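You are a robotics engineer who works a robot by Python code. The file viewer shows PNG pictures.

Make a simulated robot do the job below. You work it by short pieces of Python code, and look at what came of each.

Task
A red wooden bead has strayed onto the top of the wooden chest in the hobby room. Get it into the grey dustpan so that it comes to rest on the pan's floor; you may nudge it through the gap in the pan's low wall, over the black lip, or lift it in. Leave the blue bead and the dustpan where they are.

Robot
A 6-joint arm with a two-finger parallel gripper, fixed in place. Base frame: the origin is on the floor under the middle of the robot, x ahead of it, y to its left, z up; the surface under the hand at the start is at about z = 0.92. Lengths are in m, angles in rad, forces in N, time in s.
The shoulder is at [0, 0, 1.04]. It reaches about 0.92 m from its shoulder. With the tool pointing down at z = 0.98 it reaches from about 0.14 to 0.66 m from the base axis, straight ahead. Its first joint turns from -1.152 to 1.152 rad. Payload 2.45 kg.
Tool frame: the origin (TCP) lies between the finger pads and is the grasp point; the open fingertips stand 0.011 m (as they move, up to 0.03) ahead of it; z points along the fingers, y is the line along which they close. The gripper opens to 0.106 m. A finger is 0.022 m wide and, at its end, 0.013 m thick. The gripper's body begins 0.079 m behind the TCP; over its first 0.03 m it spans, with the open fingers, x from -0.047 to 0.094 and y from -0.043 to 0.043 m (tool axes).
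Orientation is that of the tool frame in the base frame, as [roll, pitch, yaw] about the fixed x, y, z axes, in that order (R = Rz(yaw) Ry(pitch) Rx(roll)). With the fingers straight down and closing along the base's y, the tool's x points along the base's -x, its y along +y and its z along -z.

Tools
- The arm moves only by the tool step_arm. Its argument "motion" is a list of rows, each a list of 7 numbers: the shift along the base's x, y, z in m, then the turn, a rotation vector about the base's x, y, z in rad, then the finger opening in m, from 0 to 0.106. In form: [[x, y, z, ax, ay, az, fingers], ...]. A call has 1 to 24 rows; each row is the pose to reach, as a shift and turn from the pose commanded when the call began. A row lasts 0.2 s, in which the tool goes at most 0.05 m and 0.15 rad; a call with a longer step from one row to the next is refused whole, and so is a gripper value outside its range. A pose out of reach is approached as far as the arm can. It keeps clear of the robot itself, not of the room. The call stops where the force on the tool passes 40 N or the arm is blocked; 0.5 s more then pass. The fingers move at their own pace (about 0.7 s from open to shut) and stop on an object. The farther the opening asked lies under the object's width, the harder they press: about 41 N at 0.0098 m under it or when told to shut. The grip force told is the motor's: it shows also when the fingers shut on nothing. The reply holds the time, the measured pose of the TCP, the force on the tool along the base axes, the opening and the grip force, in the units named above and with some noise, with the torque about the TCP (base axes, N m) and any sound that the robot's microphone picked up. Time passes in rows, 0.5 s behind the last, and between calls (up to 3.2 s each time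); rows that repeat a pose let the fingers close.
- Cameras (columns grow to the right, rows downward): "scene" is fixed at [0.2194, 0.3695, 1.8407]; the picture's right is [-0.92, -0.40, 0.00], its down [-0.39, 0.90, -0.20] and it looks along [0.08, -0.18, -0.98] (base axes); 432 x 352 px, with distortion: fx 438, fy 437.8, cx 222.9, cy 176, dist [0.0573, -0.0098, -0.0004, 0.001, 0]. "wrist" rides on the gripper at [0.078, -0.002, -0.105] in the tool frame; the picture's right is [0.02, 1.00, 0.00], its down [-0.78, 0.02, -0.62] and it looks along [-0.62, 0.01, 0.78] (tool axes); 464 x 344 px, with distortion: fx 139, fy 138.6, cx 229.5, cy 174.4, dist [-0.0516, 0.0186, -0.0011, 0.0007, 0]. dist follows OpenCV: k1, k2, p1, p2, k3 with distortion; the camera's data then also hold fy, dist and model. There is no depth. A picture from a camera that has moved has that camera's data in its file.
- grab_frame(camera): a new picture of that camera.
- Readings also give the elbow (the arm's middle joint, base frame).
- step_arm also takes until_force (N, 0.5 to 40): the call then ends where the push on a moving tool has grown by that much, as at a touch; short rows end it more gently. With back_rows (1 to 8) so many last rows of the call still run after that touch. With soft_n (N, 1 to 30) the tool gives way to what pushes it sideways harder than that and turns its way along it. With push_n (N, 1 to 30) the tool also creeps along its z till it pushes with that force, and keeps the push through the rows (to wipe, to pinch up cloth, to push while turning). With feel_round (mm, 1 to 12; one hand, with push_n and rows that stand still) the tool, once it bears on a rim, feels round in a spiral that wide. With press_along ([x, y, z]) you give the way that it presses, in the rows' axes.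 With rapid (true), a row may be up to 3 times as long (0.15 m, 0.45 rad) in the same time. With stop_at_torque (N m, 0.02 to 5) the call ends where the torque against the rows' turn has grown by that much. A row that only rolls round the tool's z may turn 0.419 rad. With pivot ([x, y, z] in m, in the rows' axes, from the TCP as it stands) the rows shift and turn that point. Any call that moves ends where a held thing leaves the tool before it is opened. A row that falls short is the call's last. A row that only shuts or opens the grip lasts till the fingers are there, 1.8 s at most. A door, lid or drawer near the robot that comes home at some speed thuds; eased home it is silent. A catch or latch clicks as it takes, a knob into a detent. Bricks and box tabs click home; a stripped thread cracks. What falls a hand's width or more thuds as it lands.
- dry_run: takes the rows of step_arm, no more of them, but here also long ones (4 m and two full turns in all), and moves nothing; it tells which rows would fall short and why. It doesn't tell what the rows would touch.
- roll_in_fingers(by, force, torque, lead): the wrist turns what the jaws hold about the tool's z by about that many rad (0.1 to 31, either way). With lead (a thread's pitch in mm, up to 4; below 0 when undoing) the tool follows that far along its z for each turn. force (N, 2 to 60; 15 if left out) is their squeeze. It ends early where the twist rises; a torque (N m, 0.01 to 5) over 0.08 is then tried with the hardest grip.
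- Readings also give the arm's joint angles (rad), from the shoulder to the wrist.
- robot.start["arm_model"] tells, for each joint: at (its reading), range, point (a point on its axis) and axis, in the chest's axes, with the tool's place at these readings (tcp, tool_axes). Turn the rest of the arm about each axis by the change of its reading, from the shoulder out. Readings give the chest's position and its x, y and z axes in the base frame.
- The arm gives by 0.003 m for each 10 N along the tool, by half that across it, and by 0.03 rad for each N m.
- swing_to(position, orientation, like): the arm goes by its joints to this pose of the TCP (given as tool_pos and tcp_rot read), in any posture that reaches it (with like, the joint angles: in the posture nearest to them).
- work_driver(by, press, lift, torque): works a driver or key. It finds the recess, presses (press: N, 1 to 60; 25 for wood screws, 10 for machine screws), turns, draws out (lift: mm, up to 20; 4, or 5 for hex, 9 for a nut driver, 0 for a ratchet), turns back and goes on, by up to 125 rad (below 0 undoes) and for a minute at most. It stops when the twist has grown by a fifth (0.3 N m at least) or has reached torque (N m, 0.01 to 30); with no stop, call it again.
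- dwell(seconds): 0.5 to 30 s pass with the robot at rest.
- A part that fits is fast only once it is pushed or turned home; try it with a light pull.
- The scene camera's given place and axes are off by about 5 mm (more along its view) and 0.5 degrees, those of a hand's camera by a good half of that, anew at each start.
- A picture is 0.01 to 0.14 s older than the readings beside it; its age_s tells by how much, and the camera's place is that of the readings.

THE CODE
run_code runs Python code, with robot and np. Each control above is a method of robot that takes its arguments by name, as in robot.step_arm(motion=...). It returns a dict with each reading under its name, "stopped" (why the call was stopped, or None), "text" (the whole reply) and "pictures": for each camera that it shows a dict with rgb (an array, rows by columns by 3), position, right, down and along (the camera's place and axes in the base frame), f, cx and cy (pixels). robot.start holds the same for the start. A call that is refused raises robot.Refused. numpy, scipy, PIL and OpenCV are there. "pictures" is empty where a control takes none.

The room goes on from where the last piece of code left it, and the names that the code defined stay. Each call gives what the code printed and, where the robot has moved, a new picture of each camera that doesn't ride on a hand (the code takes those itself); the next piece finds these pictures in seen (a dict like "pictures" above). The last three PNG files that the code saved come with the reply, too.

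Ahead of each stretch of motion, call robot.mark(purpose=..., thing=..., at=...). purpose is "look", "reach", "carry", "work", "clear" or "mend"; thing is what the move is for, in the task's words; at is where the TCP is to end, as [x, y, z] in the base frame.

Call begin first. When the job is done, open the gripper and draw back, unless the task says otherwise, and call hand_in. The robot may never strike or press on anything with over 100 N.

Request:
begin()

```text
The code runs in /workdir/runs/start0.
clock: 0.0
tool_pos: [0.3203, 0.2034, 1.2476]
tcp_rot: [-3.14, -0.001, 3.14]
contact_force: [0.5, -0.1, 0.8]
ft_torque: [0.0, -0.02, 0.06]
gripper_width: 0.1059
finger_force: 0.0
joint angles: [-0.567, 0.061, 0.0, 1.131, 0.0, 1.571, 0.567]
elbow: [0.0156, 0.0084, 1.3508]
chest position: [0.0005, 0.0003, 1.0404]
chest axes: [[1.0, 0.0, 0.0], [0.0, 1.0, 0.0], [0.0, 0.0, 1.0]]
at 0 s; pictures: scene
```

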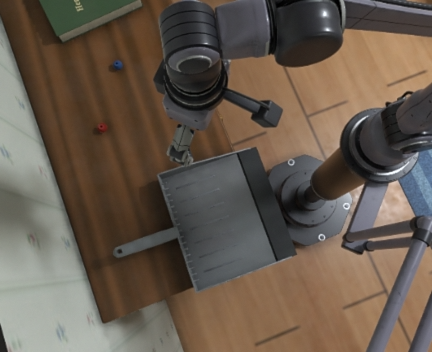

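```python
from PIL import Image
import cv2
print(robot.start.keys())
print(robot.start['text'])
print(robot.start['arm_model'])
s=robot.grab_frame(camera='scene'); w=robot.grab_frame(camera='wrist')
S=s['pictures']['scene']; W=w['pictures']['wrist']
for P in (S,W): print({k:v for k,v in P.items() if k!='rgb'})
def save(P,name,k=3,box=None):
    im=Image.fromarray(P['rgb'].astype(np.uint8))
    if box: im=im.crop(box)
    im.resize((im.width*k,im.height*k),Image.BICUBIC).save(name)
save(S,'s.png');save(W,'w.png')
```

```text
dict_keys(['stopped', 'text', 'clock', 'tool_pos', 'tcp_rot', 'contact_force', 'ft_torque', 'gripper_width', 'finger_force', 'joint angles', 'elbow', 'chest position', 'chest axes', 'pictures', 'arm_model'])
clock: 0.0
tool_pos: [0.3203, 0.2034, 1.2476]
tcp_rot: [-3.14, -0.001, 3.14]
contact_force: [0.5, -0.1, 0.8]
ft_torque: [0.0, -0.02, 0.06]
gripper_width: 0.1059
finger_force: 0.0
joint angles: [-0.567, 0.061, 0.0, 1.131, 0.0, 1.571, 0.567]
elbow: [0.0156, 0.0084, 1.3508]
chest position: [0.0005, 0.0003, 1.0404]
chest axes: [[1.0, 0.0, 0.0], [0.0, 1.0, 0.0], [0.0, 0.0, 1.0]]
{'at': [-0.56671, 0.06039, 0.0, 1.13115, 0.0, 1.57062, 0.56671], 'range': [[-1.11701, 1.11701], [-0.90757, 1.46608], [0.0, 0.0], [0.48869, 2.9147], [-2.86234, 2.86234], [-2.00713, 2.00713], [-3.00197, 3.00197]], 'point': [[0.0, 0.0, -0.115], [0.0, 0.0, 0.0], [0.0048, 0.003, 0.0934], [0.0159, 0.0101, 0.3114], [0.2358, 0.15, 0.434], [0.3201, 0.2037, 0.434], [0.3201, 0.2037, 0.37]], 'axis': [[0.0, 0.0, -1.0], [0.0, 0.0, 0.0], [0.0, 0.0, 0.0], [0.0, 0.0, 0.0], [0.8437, 0.5368, 0.0], [-0.5368, 0.8437, -0.0001], [0.0001, 0.0, -1.0]], 'slides': [False, False, False, False, False, False, False], 'tcp': [0.3202, 0.2037, 0.208], 'tool_axes': [[-1.0, 0.0001, -0.0001], [0.0001, 1.0, 0.0],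 [0.0001, 0.0, -1.0]]}
{'position': array([0.2194, 0.3695, 1.8407]), 'right': array([-0.9185, -0.3954,  0.    ]), 'down': array([-0.3875,  0.9002, -0.1987]), 'along': array([ 0.0786, -0.1825, -0.9801]), 'f': 438.0, 'cx': 222.9, 'cy': 176.0, 'fy': 437.8, 'dist': array([ 0.0573, -0.0098, -0.0004,  0.001 ,  0.    ]), 'model': 'radial', 'age_s': 0.067}
{'position': array([0.2431, 0.2033, 1.3546]), 'right': array([-2.160e-02,  9.998e-01,  6.000e-04]), 'down': array([0.7832, 0.0165, 0.6215]), 'along': array([ 0.6214,  0.0139, -0.7834]), 'f': 139.0, 'cx': 229.5, 'cy': 174.4, 'fy': 138.6, 'dist': array([-0.0516,  0.0186, -0.0011,  0.0007,  0.    ]), 'model': 'radial', 'age_s': 0.037}
at 0 s; pictures: s.png, w.png
```

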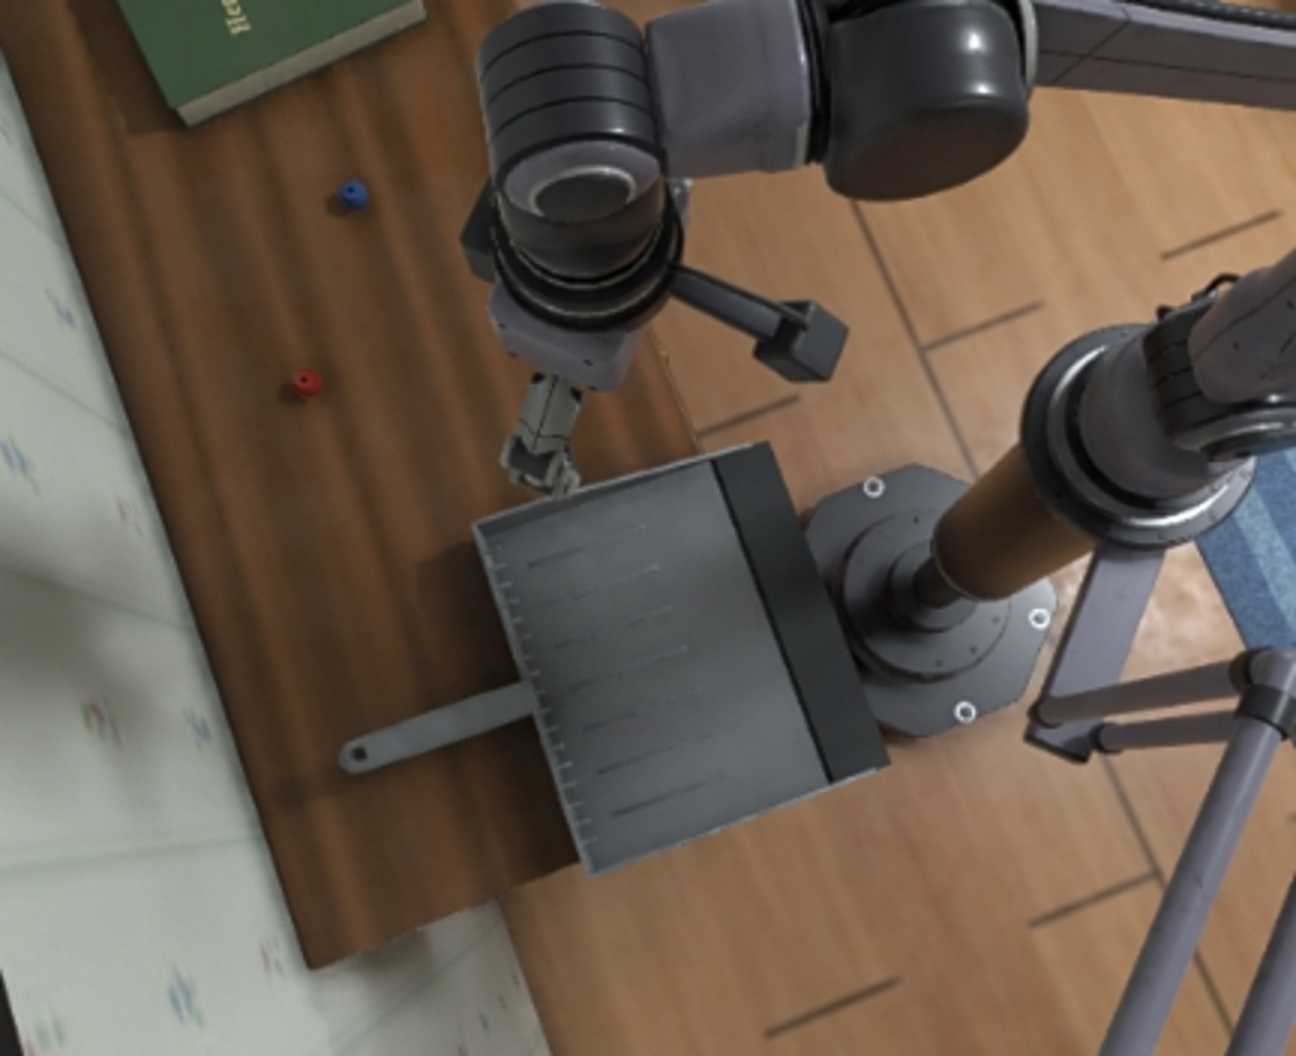

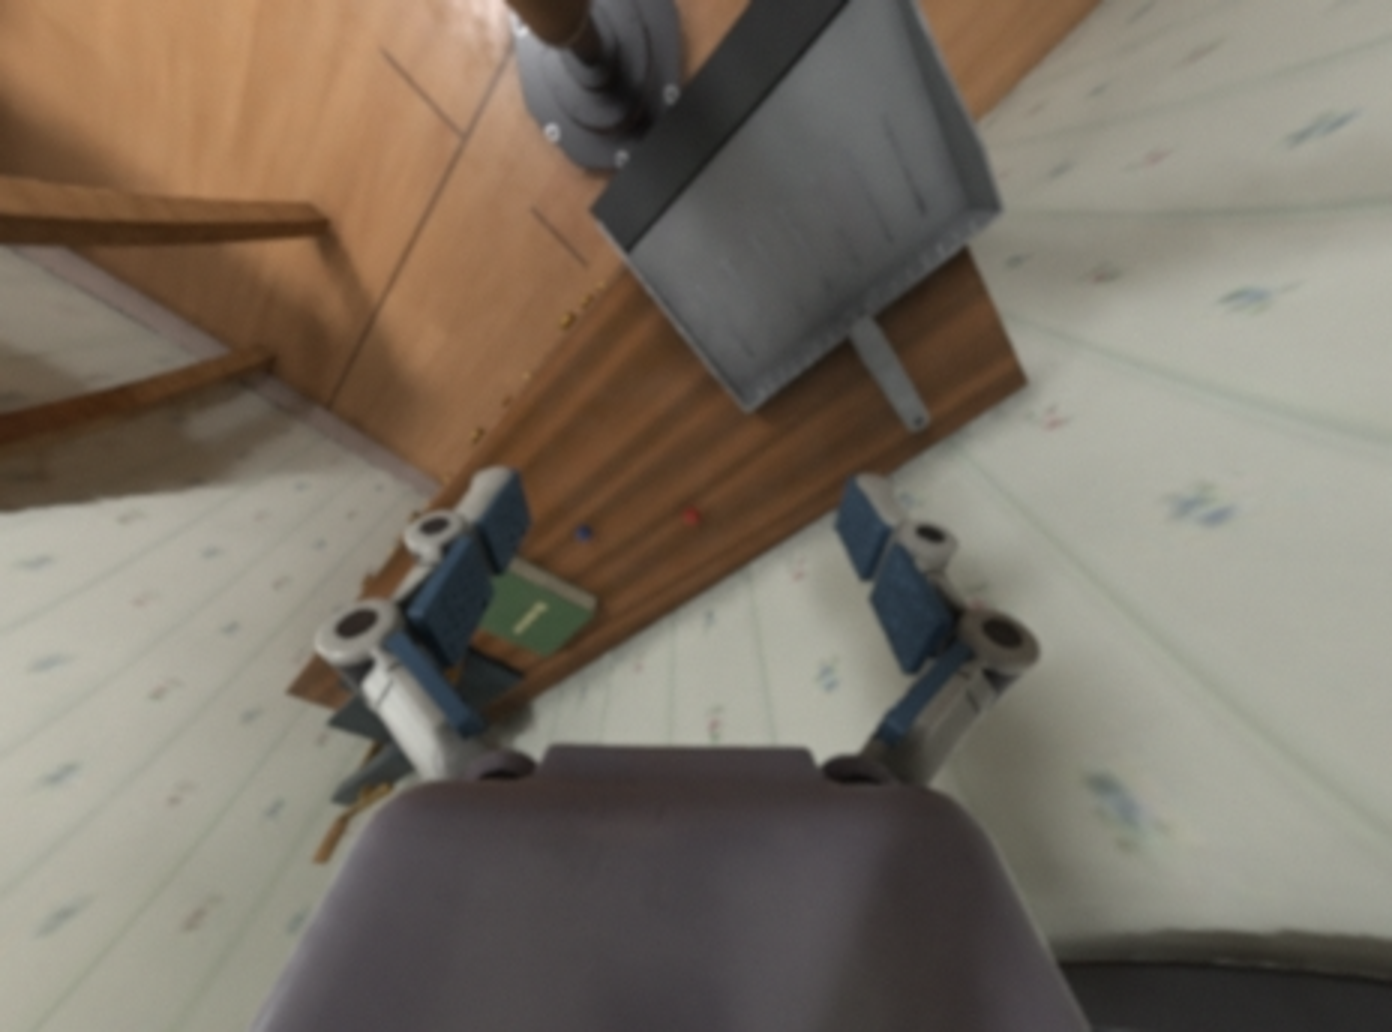

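```python
def ray(P,u,v):
    K=np.array([[P['f'],0,P['cx']],[0,P['fy'],P['cy']],[0,0,1.]])
    x,y=cv2.undistortPoints(np.array([[[u,v]]],float),K,np.array(P['dist']))[0,0]
    d=P['right']*x+P['down']*y+P['along']; return np.array(P['position']),d/np.linalg.norm(d)
def onz(P,u,v,z):
    o,d=ray(P,u,v); return o+d*(z-o[2])/d[2]
def tri(*rs):
    A=sum(np.eye(3)-np.outer(d,d) for o,d in rs); b=sum((np.eye(3)-np.outer(d,d))@o for o,d in rs)
    p=np.linalg.solve(A,b); return p.round(4),[round(float(np.linalg.norm(np.cross(p-o,d))),4) for o,d in rs]
def proj(P,p):
    K=np.array([[P['f'],0,P['cx']],[0,P['fy'],P['cy']],[0,0,1.]])
    q=np.array([P['right'],P['down'],P['along']])@(np.array(p)-P['position'])
    return cv2.projectPoints(q.reshape(1,1,3),np.zeros(3),np.zeros(3),K,np.array(P['dist']))[0][0,0]
f=lambda a:((a[0]+.5)/3-.5,(a[1]+.5)/3-.5)
pts={'red':((307,382),(693,516)),'blue':((353,194),(584,533)),'pan back R':((475,524),(750,409)),'pan back L':((591,874),(1000,207)),'lip R':((768,443),(593,210)),'lip in R':((712,459),(628,251)),'hole':((358,754),(919,421)),'chest corner':((311,969),(1027,381)),'book':((178,108),(596,606))}
for k,(a,b) in pts.items(): print(k,tri(ray(S,*f(a)),ray(W,*f(b))),onz(S,*f(a),0.92).round(4))
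for k,a in {'lip L':(889,764),'lip in L':(832,781),'edge':(697,450),'edge2':(655,335),'side':(580,862),'back':(10,70)}.items(): print(k,onz(S,*f(a),.92))
save(S,'s.png',6,(140,130,320,310));save(S,'s2.png',14,(80,50,140,145));save(W,'w.png',7,(180,0,350,150))
```

```text
red (array([0.5715, 0.2097, 0.9295]), [0.0066, 0.0066]) [0.5791 0.2022 0.92  ]
blue (array([0.6143, 0.06  , 0.9126]), [0.0055, 0.0055]) [0.6124 0.0567 0.92  ]
pan back R (array([0.4042, 0.2609, 0.9818]), [0.0055, 0.0055]) [0.4225 0.2498 0.92  ]
pan back L (array([0.243 , 0.4336, 0.9743]), [0.0033, 0.0033]) [0.248  0.4379 0.92  ]
lip R (array([0.2486, 0.1433, 1.0337]), [0.0003, 0.0003]) [0.253  0.1116 0.92  ]
lip in R (array([0.2762, 0.1594, 1.0016]), [0.0035, 0.0035]) [0.2856 0.1386 0.92  ]
hole (array([0.409 , 0.4253, 0.9859]), [0.0041, 0.0041]) [0.4278 0.4281 0.92  ]
chest corner (array([0.3895, 0.5669, 0.92  ]), [0.0047, 0.0047]) [0.3941 0.5661 0.92  ]
book (array([0.7584, 0.0576, 0.9225]), [0.0091, 0.0091]) [0.7624 0.0471 0.92  ]
lip L [0.08957997 0.28997619 0.92      ]
lip in L [0.12119869 0.31618692 0.92      ]
edge [0.29816695 0.13666219 0.92      ]
edge2 [0.36081646 0.06848381 0.92      ]
side [0.25803272 0.43373355 0.92      ]
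back [0.89025239 0.07047448 0.92      ]
at 0 s; pictures: s.png, s2.png, w.png
```

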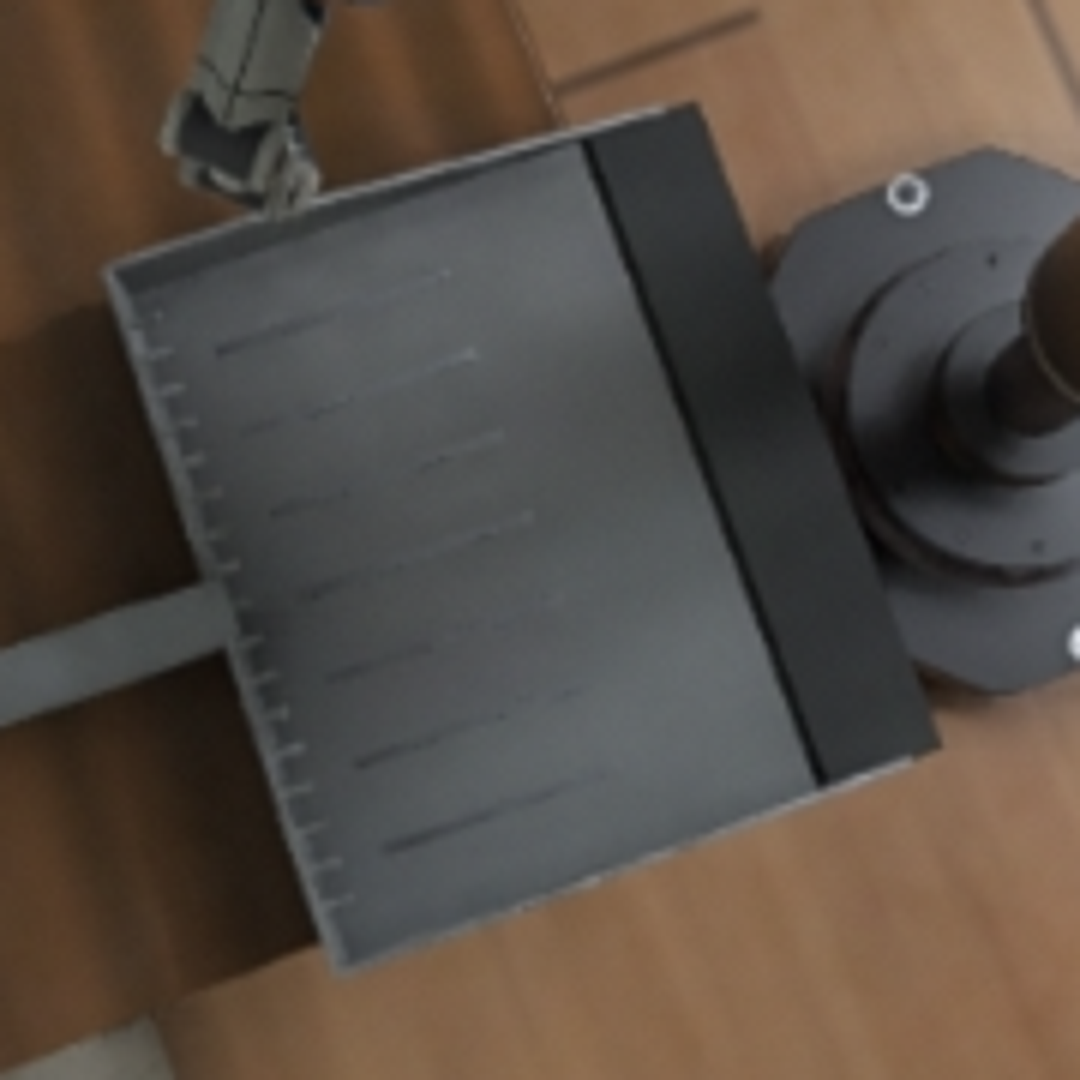

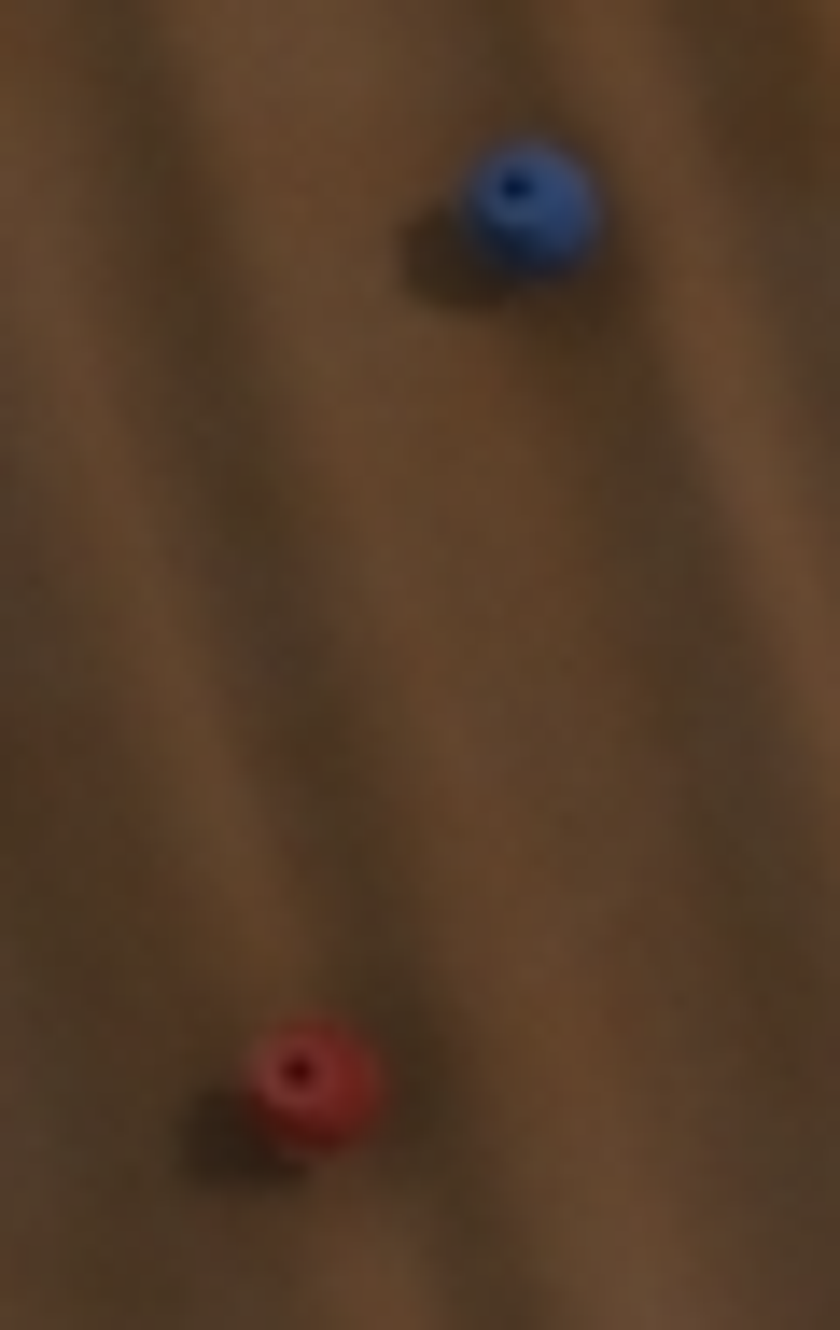

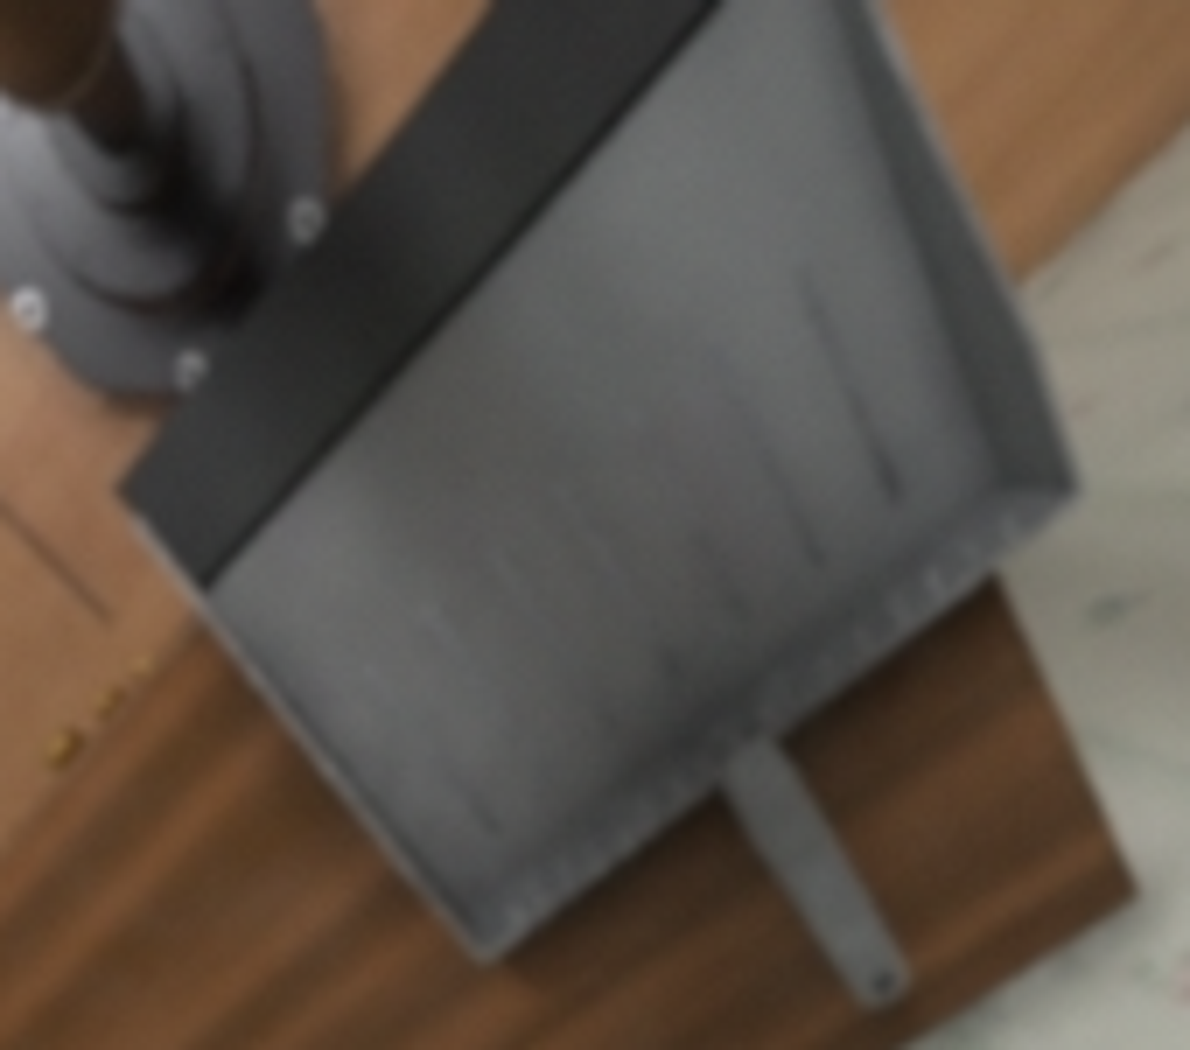

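```python
cmd=np.array([0.3203,0.2035,1.2478]); 
def bez(ctrl,n,w0,w1,yaw=0.,ease=True):
    from math import comb
    C=np.array(ctrl,float); m=len(C)-1
    t=np.linspace(0,1,600)
    B=sum(comb(m,i)*((1-t)**(m-i)*t**i)[:,None]*C[i] for i in range(m+1))
    L=np.r_[0,np.cumsum(np.linalg.norm(np.diff(B,axis=0),axis=1))]
    rows=[]
    for k in range(1,n+1):
        s=k/n
        if ease: s=0.5-0.5*np.cos(np.pi*s)
        p=np.array([np.interp(s*L[-1],L,B[:,j]) for j in range(3)])-C[0]
        rows.append([*map(float,p),0.,0.,float(yaw*s),float(w0+(w1-w0)*s)])
    return rows
goal=np.array([0.570,0.207,1.01])
rows=bez([cmd,[0.55,0.207,1.17],goal],13,0.106,0.05)
print(robot.dry_run(motion=rows+[[*(np.array([0.575,0.207,0.945])-cmd),0,0,0,0.05]])['text'])
robot.mark(purpose='reach',thing='red bead',at=[0.572,0.207,0.95])
r=robot.step_arm(motion=rows); print(r['text']); cmd=goal.copy()
w2=robot.grab_frame(camera='wrist'); W2=w2['pictures']['wrist']; save(W2,'w.png')
print({k:v for k,v in W2.items() if k!='rgb'})
```

```text
every row is in reach
clock: 3.1
tool_pos: [0.5707, 0.2071, 1.0095]
tcp_rot: [3.141, -0.005, -3.139]
contact_force: [-1.6, 0.2, -0.3]
ft_torque: [0.01, -0.02, 0.01]
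gripper_width: 0.0496
finger_force: 0.0
joint angles: [-0.349, 0.782, 0.0, 1.662, 0.002, 1.574, 0.346]
elbow: [0.2092, 0.0759, 1.2623]
joints allow a turn about the tool's z of: [2.618, -3.316]
chest position: [0.0005, 0.0003, 1.0404]
chest axes: [[1.0, 0.0, 0.0], [0.0, 1.0, 0.0], [0.0, 0.0, 1.0]]
{'position': array([0.492 , 0.2052, 1.1146]), 'right': array([-0.0234,  0.9997,  0.0013]), 'down': array([0.7865, 0.0176, 0.6174]), 'along': array([ 0.6172,  0.0155, -0.7866]), 'f': 139.0, 'cx': 229.5, 'cy': 174.4, 'fy': 138.6, 'dist': array([-0.0516,  0.0186, -0.0011,  0.0007,  0.    ]), 'model': 'radial', 'age_s': 0.016}
at 3 s; pictures: scene, w.png
```

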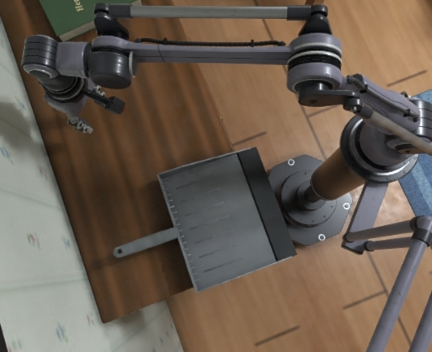

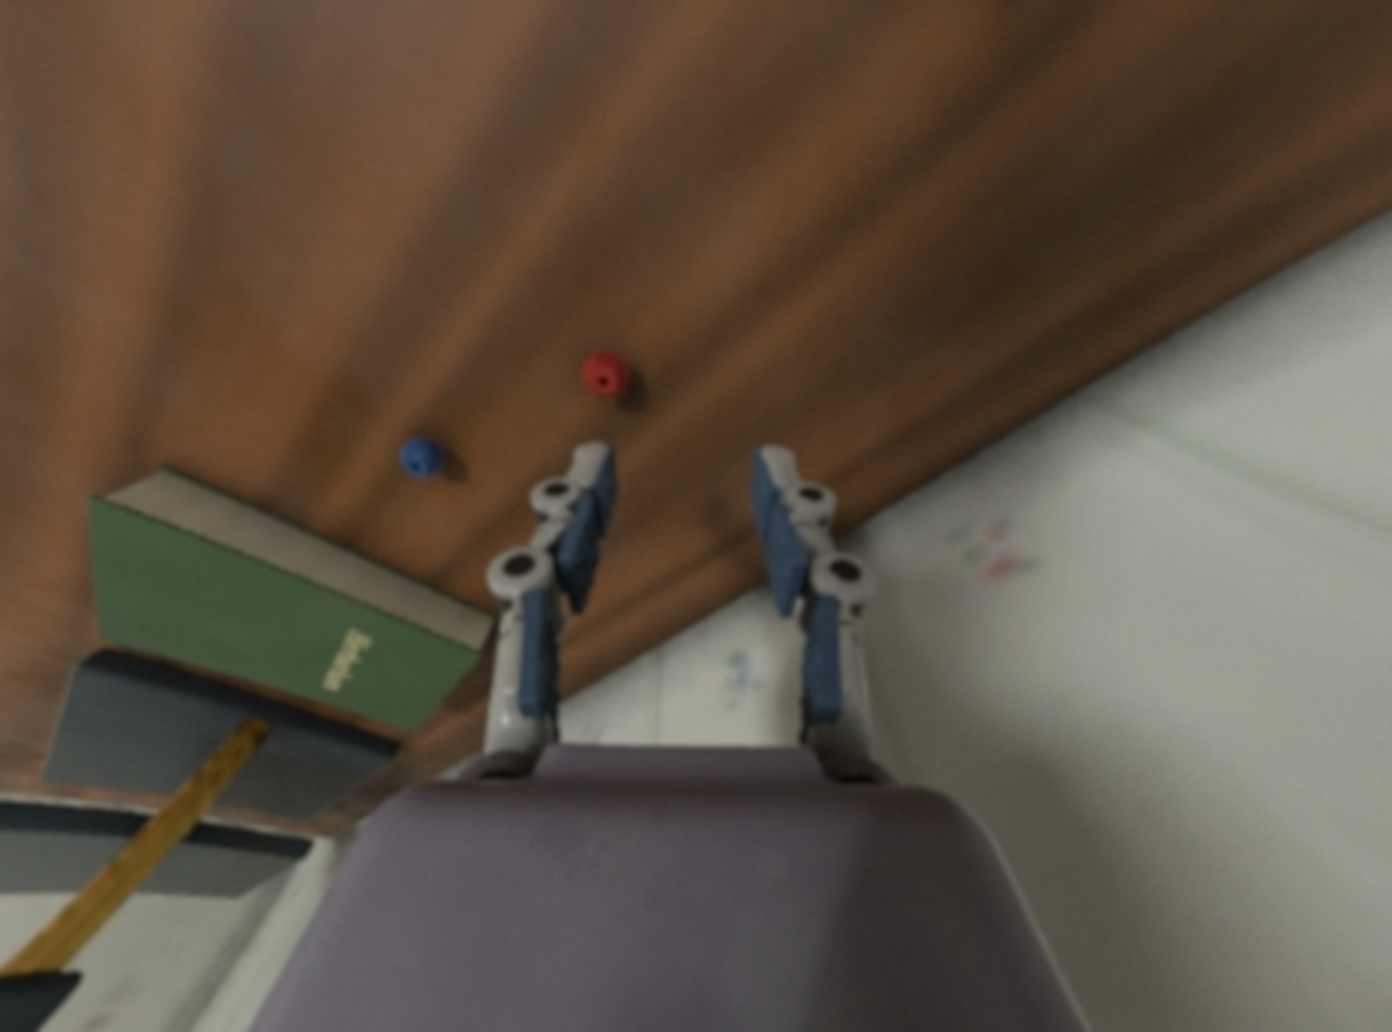

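```python
def blob(P,col):
    a=P['rgb'].astype(float); R,G,B=a[...,0],a[...,1],a[...,2]
    m=((R>2.15*G)&(R>55)) if col=='red' else ((B>1.25*R)&(B>40))
    n,l,st,c=cv2.connectedComponentsWithStats(m.astype(np.uint8))
    return [(c[i].round(2),st[i].tolist()) for i in range(1,n) if 6<st[i,4]<1500]
W3=robot.grab_frame(camera='wrist')['pictures']['wrist']; S3=robot.grab_frame(camera='scene')['pictures']['scene']
for n,P in (('S',S),('W',W),('W2',W2),('W3',W3),('S3',S3)):
    for c,st in blob(P,'red'): print(n,c,st,onz(P,*c,0.93).round(4))
print('blue',onz(W2,*f((421,457)),.93),onz(W,*f((584,533)),.93),onz(S,*f((353,194)),.93))
print(tri(ray(W2,*f((421,457))),ray(W,*f((584,533)))),tri(ray(W2,*f((421,457))),ray(S,*f((353,194)))))
print('book',tri(ray(W2,*f((480,652))),ray(W,*f((596,606)))),tri(ray(W2,*f((480,652))),ray(S,*f((178,108)))))
save(S3,'s.png',6,(20,10,200,170)); save(W3,'w.png',8,(120,90,290,210))
```

```text
S [102.1  127.33] [98, 123, 9, 9, 63] [0.5746 0.2046 0.93  ]
W [230.2 171. ] [229, 170, 4, 3, 10] [0.5632 0.2132 0.93  ]
W2 [201.73 124.27] [195, 117, 15, 15, 180] [0.5532 0.1701 0.93  ]
W3 [166.54 115.14] [159, 108, 16, 15, 195] [0.5421 0.1256 0.93  ]
S3 [126.82  99.94] [123, 96, 8, 9, 50] [0.5529 0.127  0.93  ]
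blue [0.59649909 0.0713107  0.93      ] [0.59784688 0.07118929 0.93      ] [0.60808951 0.06013014 0.93      ]
(array([0.5962, 0.0719, 0.9313]), [0.0005, 0.0005]) (array([0.6183, 0.0484, 0.8978]), [0.0034, 0.0034])
book (array([0.711 , 0.0803, 0.9627]), [0.0031, 0.0031]) (array([0.7542, 0.0551, 0.9359]), [0.0028, 0.0028])
at 4 s; pictures: s.png, w.png
```

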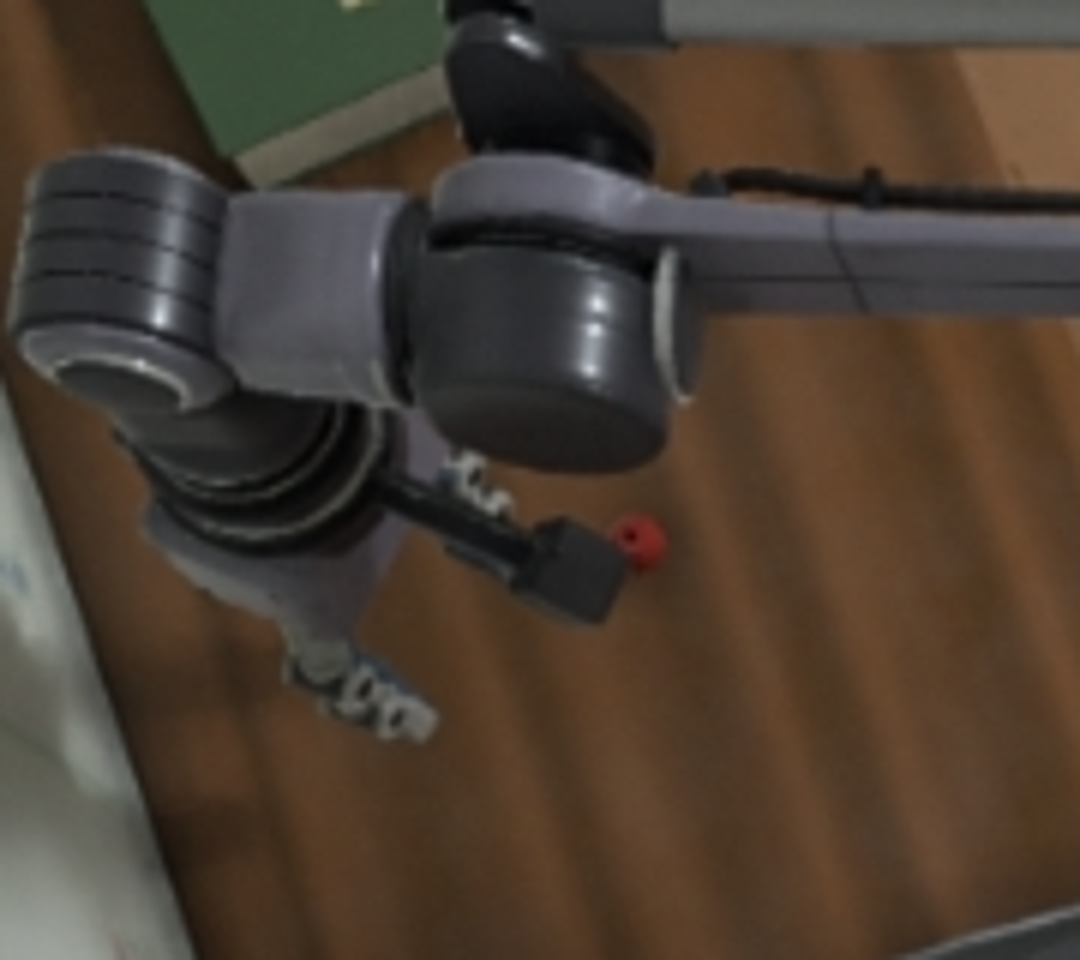

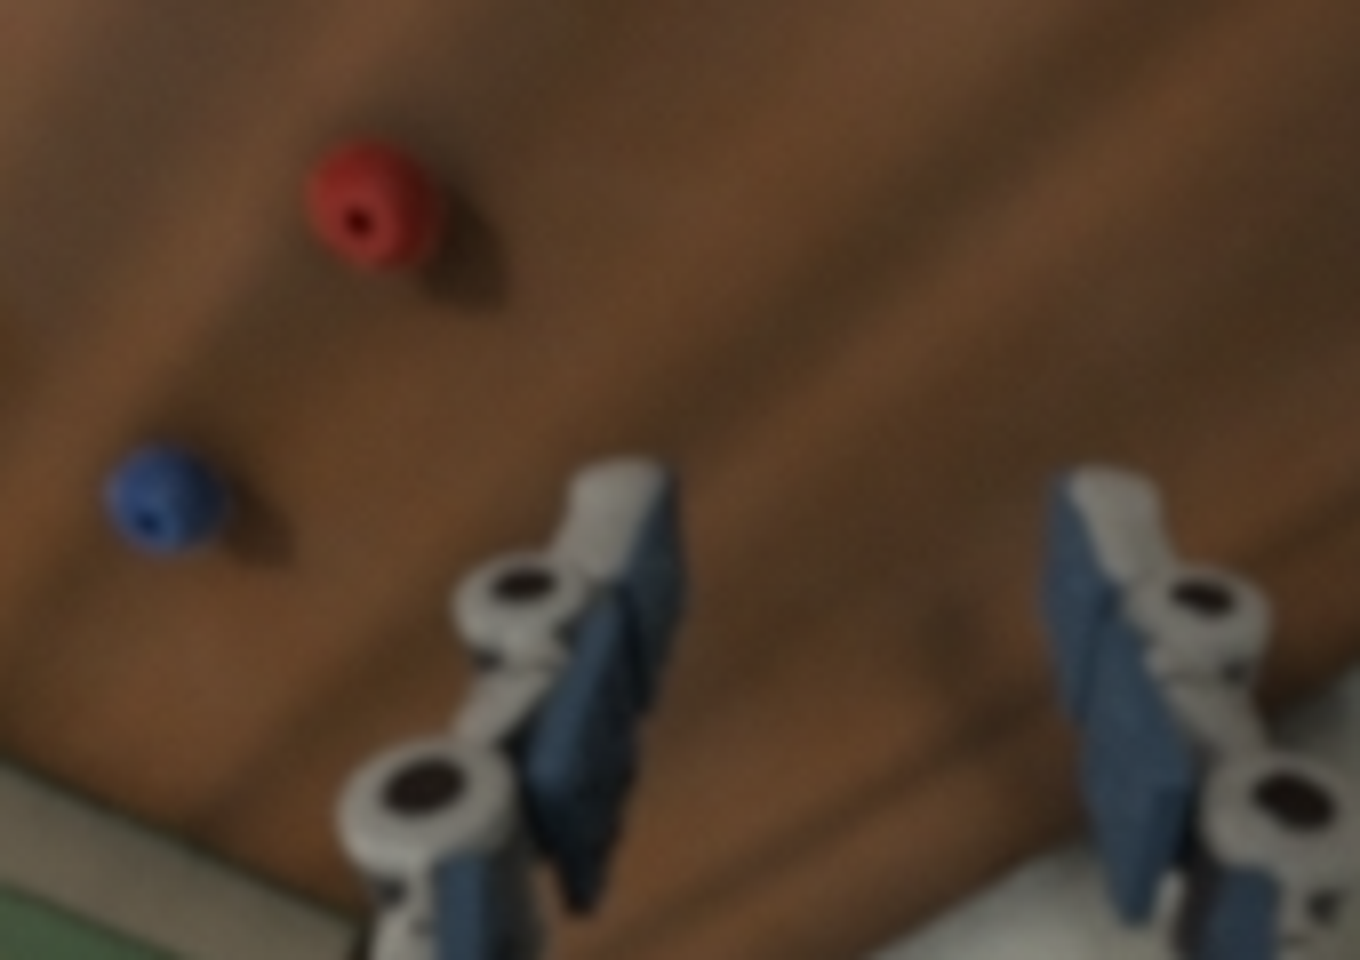

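```python
g=robot.grab_frame(camera='wrist'); P=g['pictures']['wrist']; print(g.get('clock'),[(c,onz(P,*c,.93).round(4)) for c,st in blob(P,'red')])
d=robot.dwell(seconds=0.5); print(d['text'])
g=robot.grab_frame(camera='wrist'); W4=g['pictures']['wrist']; print(g.get('clock'),[(c,onz(W4,*c,.93).round(4)) for c,st in blob(W4,'red')])
# fingertips in the tool frame
tp=np.array(d['tool_pos'])
for uv in ((668,464),(1066,470)):
    u,v=(uv[0]+.5)/8-.5+120,(uv[1]+.5)/8-.5+90
    o,dd=ray(W4,u,v); print('tip corner', (o+dd*((tp[0]-0.011)-o[0])/dd[0]-tp).round(4), (o+dd*((tp[2]-0.027)-o[2])/dd[2]-tp).round(4))
```

```text
None [(array([166.54, 115.15]), array([0.5421, 0.1256, 0.93  ]))]
clock: 4.1
tool_pos: [0.5707, 0.2067, 1.0097]
tcp_rot: [3.141, -0.005, -3.139]
contact_force: [-0.6, -0.5, 0.3]
mean force: [-0.04, 0.14, 0.16]
ft_torque: [0.01, -0.04, 0.0]
gripper_width: 0.0496
finger_force: 0.1
joint angles: [-0.347, 0.78, 0.0, 1.662, 0.002, 1.574, 0.346]
elbow: [0.2092, 0.0759, 1.2623]
chest position: [0.0005, 0.0003, 1.0404]
chest axes: [[1.0, 0.0, 0.0], [0.0, 1.0, 0.0], [0.0, 0.0, 1.0]]
None [(array([166.59, 115.15]), array([0.542 , 0.1258, 0.93  ]))]
tip corner [-0.011  -0.0275 -0.026 ] [-0.0105 -0.0276 -0.027 ]
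tip corner [-0.011   0.0247 -0.0266] [-0.0108  0.0248 -0.027 ]
at 4 s; pictures: scene
```

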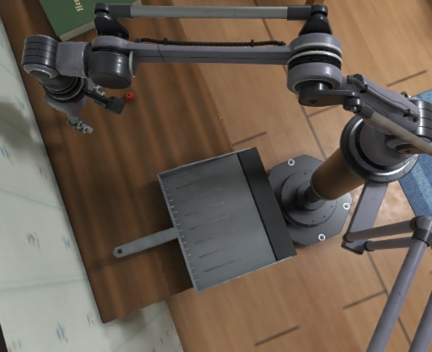

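```python
goal=np.array([0.5415,0.127,0.982])
robot.mark(purpose='reach',thing='red bead',at=[0.542,0.127,0.954])
r=robot.step_arm(motion=bez([cmd,[0.545,0.135,1.005],goal],5,0.05,0.05)); print(r['text']); cmd=goal.copy()
W5=robot.grab_frame(camera='wrist')['pictures']['wrist']; save(W5,'w.png',8,(140,90,310,210))
c5=blob(W5,'red'); c4=blob(W4,'red'); print(c5,onz(W5,*c5[0][0],.93))
print(tri(ray(W4,*c4[0][0]),ray(W5,*c5[0][0])))
print(blob(W4,'blue'),blob(W5,'blue'))
```

```text
clock: 5.4
tool_pos: [0.5388, 0.1277, 0.9815]
tcp_rot: [3.139, -0.003, -3.139]
contact_force: [-0.2, -0.8, 0.2]
ft_torque: [0.02, 0.0, -0.01]
gripper_width: 0.0496
finger_force: 0.1
joint angles: [-0.23, 0.616, 0.0, 1.876, 0.002, 1.574, 0.229]
elbow: [0.1752, 0.042, 1.292]
joints allow a turn about the tool's z of: [2.618, -3.142]
chest position: [0.0005, 0.0003, 1.0404]
chest axes: [[1.0, 0.0, 0.0], [0.0, 1.0, 0.0], [0.0, 0.0, 1.0]]
[(array([227.  , 146.59]), [220, 139, 15, 16, 194])] [0.54182503 0.12553752 0.93      ]
(array([0.5422, 0.1255, 0.9293]), [0.0, 0.0])
[(array([139.9 , 152.02]), [134, 146, 13, 12, 116]), (array([200.54, 161.13]), [197, 155, 7, 13, 39]), (array([259.36, 180.21]), [251, 154, 18, 51, 441]), (array([191.38, 177.59]), [186, 165, 12, 25, 140]), (array([177.16, 218.7 ]), [173, 197, 9, 42, 280]), (array([274.02, 218.84]), [268, 199, 12, 39, 358])] [(array([259.51, 180.38]), [251, 154, 18, 51, 422]), (array([193.6 , 175.35]), [185, 156, 18, 35, 230]), (array([193.33, 192.44]), [192, 191, 3, 4, 9]), (array([177.24, 218.66]), [173, 197, 10, 42, 283]), (array([273.97, 219.46]), [268, 199, 12, 40, 374])]
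at 5 s; pictures: scene, w.png
```

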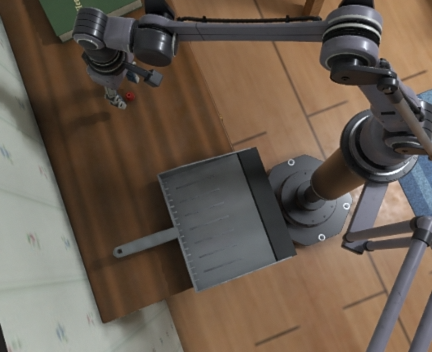

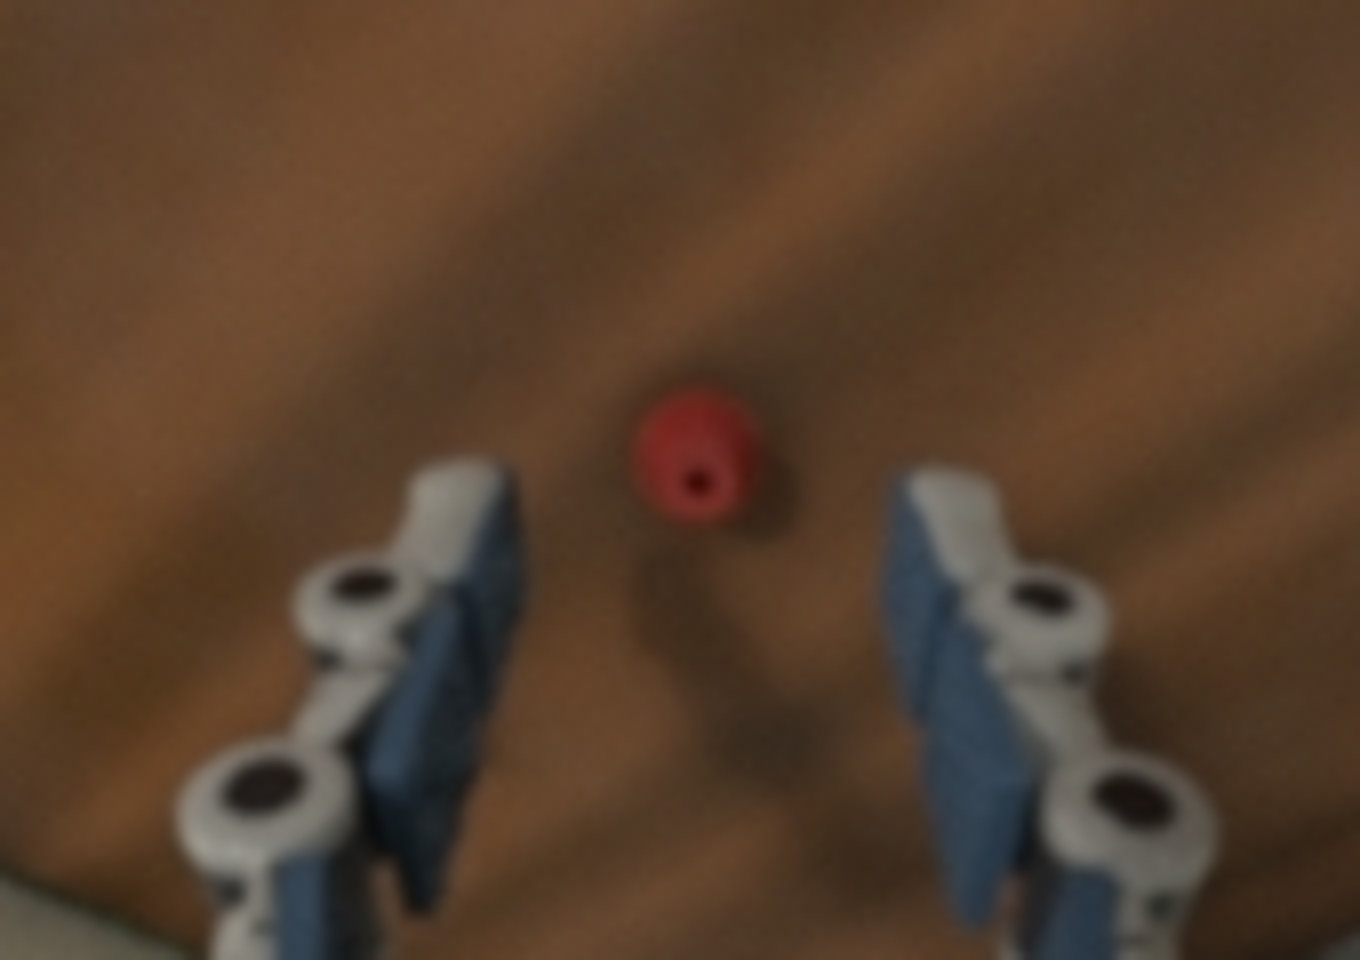

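```python
goal=np.array([0.543,0.1268,0.9528])
robot.mark(purpose='reach',thing='red bead',at=goal.tolist())
rows=bez([cmd,goal],4,0.05,0.04)
rows.append(rows[-1][:6]+[0.028]); rows.append(rows[-1][:6]+[0.012])
r=robot.step_arm(motion=rows); print(r['text']); cmd=goal.copy()
W6=robot.grab_frame(camera='wrist')['pictures']['wrist']; save(W6,'w.png',10,(170,110,290,210))
c6=blob(W6,'red'); print(c6,onz(W6,*c6[0][0],.9293))
```

```text
clock: 7.5
tool_pos: [0.5423, 0.1266, 0.9522]
tcp_rot: [3.141, -0.005, -3.139]
contact_force: [-0.5, 0.7, -0.3]
mean force: [0.16, 0.13, 0.02]
ft_torque: [-0.02, 0.0, 0.01]
gripper_width: 0.018
finger_force: 19.4
joint angles: [-0.229, 0.658, 0.0, 1.958, 0.002, 1.574, 0.227]
elbow: [0.1858, 0.0444, 1.2854]
joints allow a turn about the tool's z of: [2.793, -3.142]
chest position: [0.0005, 0.0003, 1.0404]
chest axes: [[1.0, 0.0, 0.0], [0.0, 1.0, 0.0], [0.0, 0.0, 1.0]]
[(array([227.55, 155.22]), [221, 148, 14, 17, 179])] [0.54005647 0.12513055 0.9293    ]
at 8 s; pictures: scene, w.png
```

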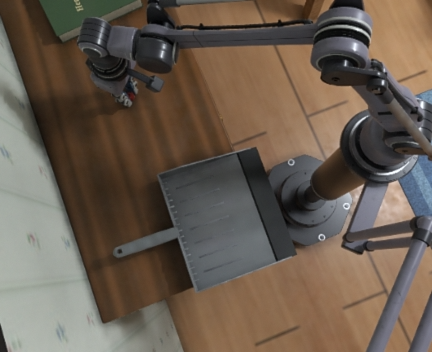

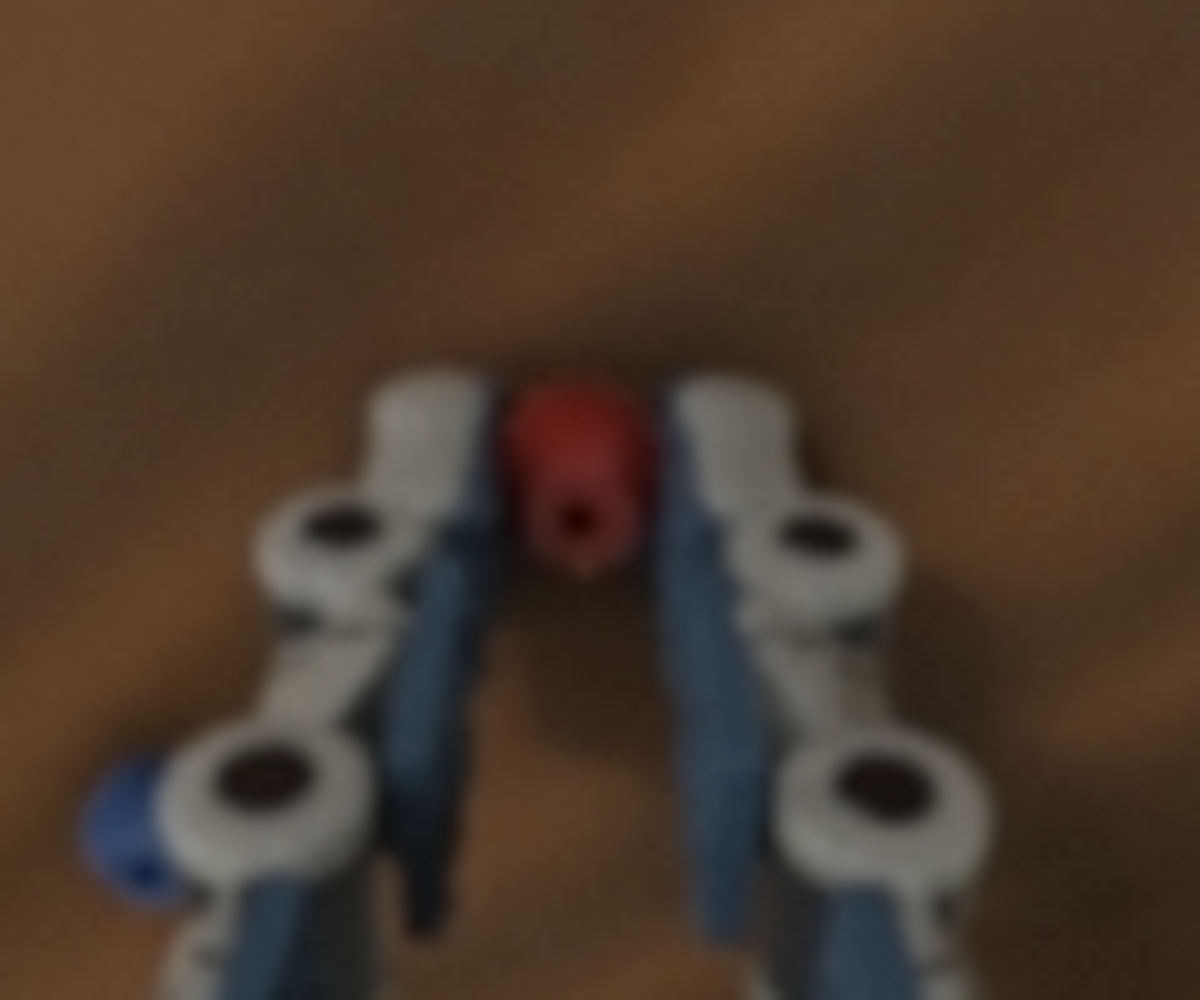

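```python
t=onz(S,208.7,214.6,0.923)+np.array([-0.010,0.005,0]); print(t)
goal=np.array([t[0],t[1],0.995])
rows=bez([cmd,[0.54,0.13,1.11],[t[0]+0.005,t[1]-0.003,1.14],goal],15,0.012,0.012)
print((np.array(rows)[:,:3]+cmd).round(3))
dr=robot.dry_run(motion=rows)['text']; print(dr)
assert 'every row is in reach' in dr and np.linalg.norm(t[:2]-[0.275,0.29])<0.03
robot.mark(purpose='carry',thing='red bead',at=[t[0],t[1],0.955])
r=robot.step_arm(motion=rows); print(r['text']); cmd=goal.copy()
W7=robot.grab_frame(camera='wrist')['pictures']['wrist']; save(W7,'w.png',3)
```

```text
[0.27767562 0.29139707 0.923     ]
[[0.543 0.127 0.957]
 [0.541 0.128 0.971]
 [0.536 0.131 0.993]
 [0.524 0.139 1.019]
 [0.502 0.153 1.045]
 [0.473 0.171 1.067]
 [0.438 0.193 1.081]
 [0.4   0.216 1.088]
 [0.363 0.239 1.087]
 [0.329 0.26  1.076]
 [0.303 0.276 1.057]
 [0.287 0.286 1.034]
 [0.28  0.29  1.013]
 [0.278 0.291 1.   ]
 [0.278 0.291 0.995]]
every row is in reach
clock: 10.9
tool_pos: [0.2781, 0.2897, 0.9952]
tcp_rot: [3.14, 0.0, -3.139]
contact_force: [-0.7, -0.4, 0.3]
ft_torque: [0.0, -0.02, 0.01]
gripper_width: 0.018
finger_force: 19.7
joint angles: [-0.805, 0.143, 0.0, 2.032, 0.002, 1.573, 0.803]
elbow: [0.0295, 0.0336, 1.3507]
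joints allow a turn about the tool's z of: [2.094, -3.665]
chest position: [0.0005, 0.0003, 1.0404]
chest axes: [[1.0, 0.0, 0.0], [0.0, 1.0, 0.0], [0.0, 0.0, 1.0]]
at 11 s; pictures: scene, w.png
```

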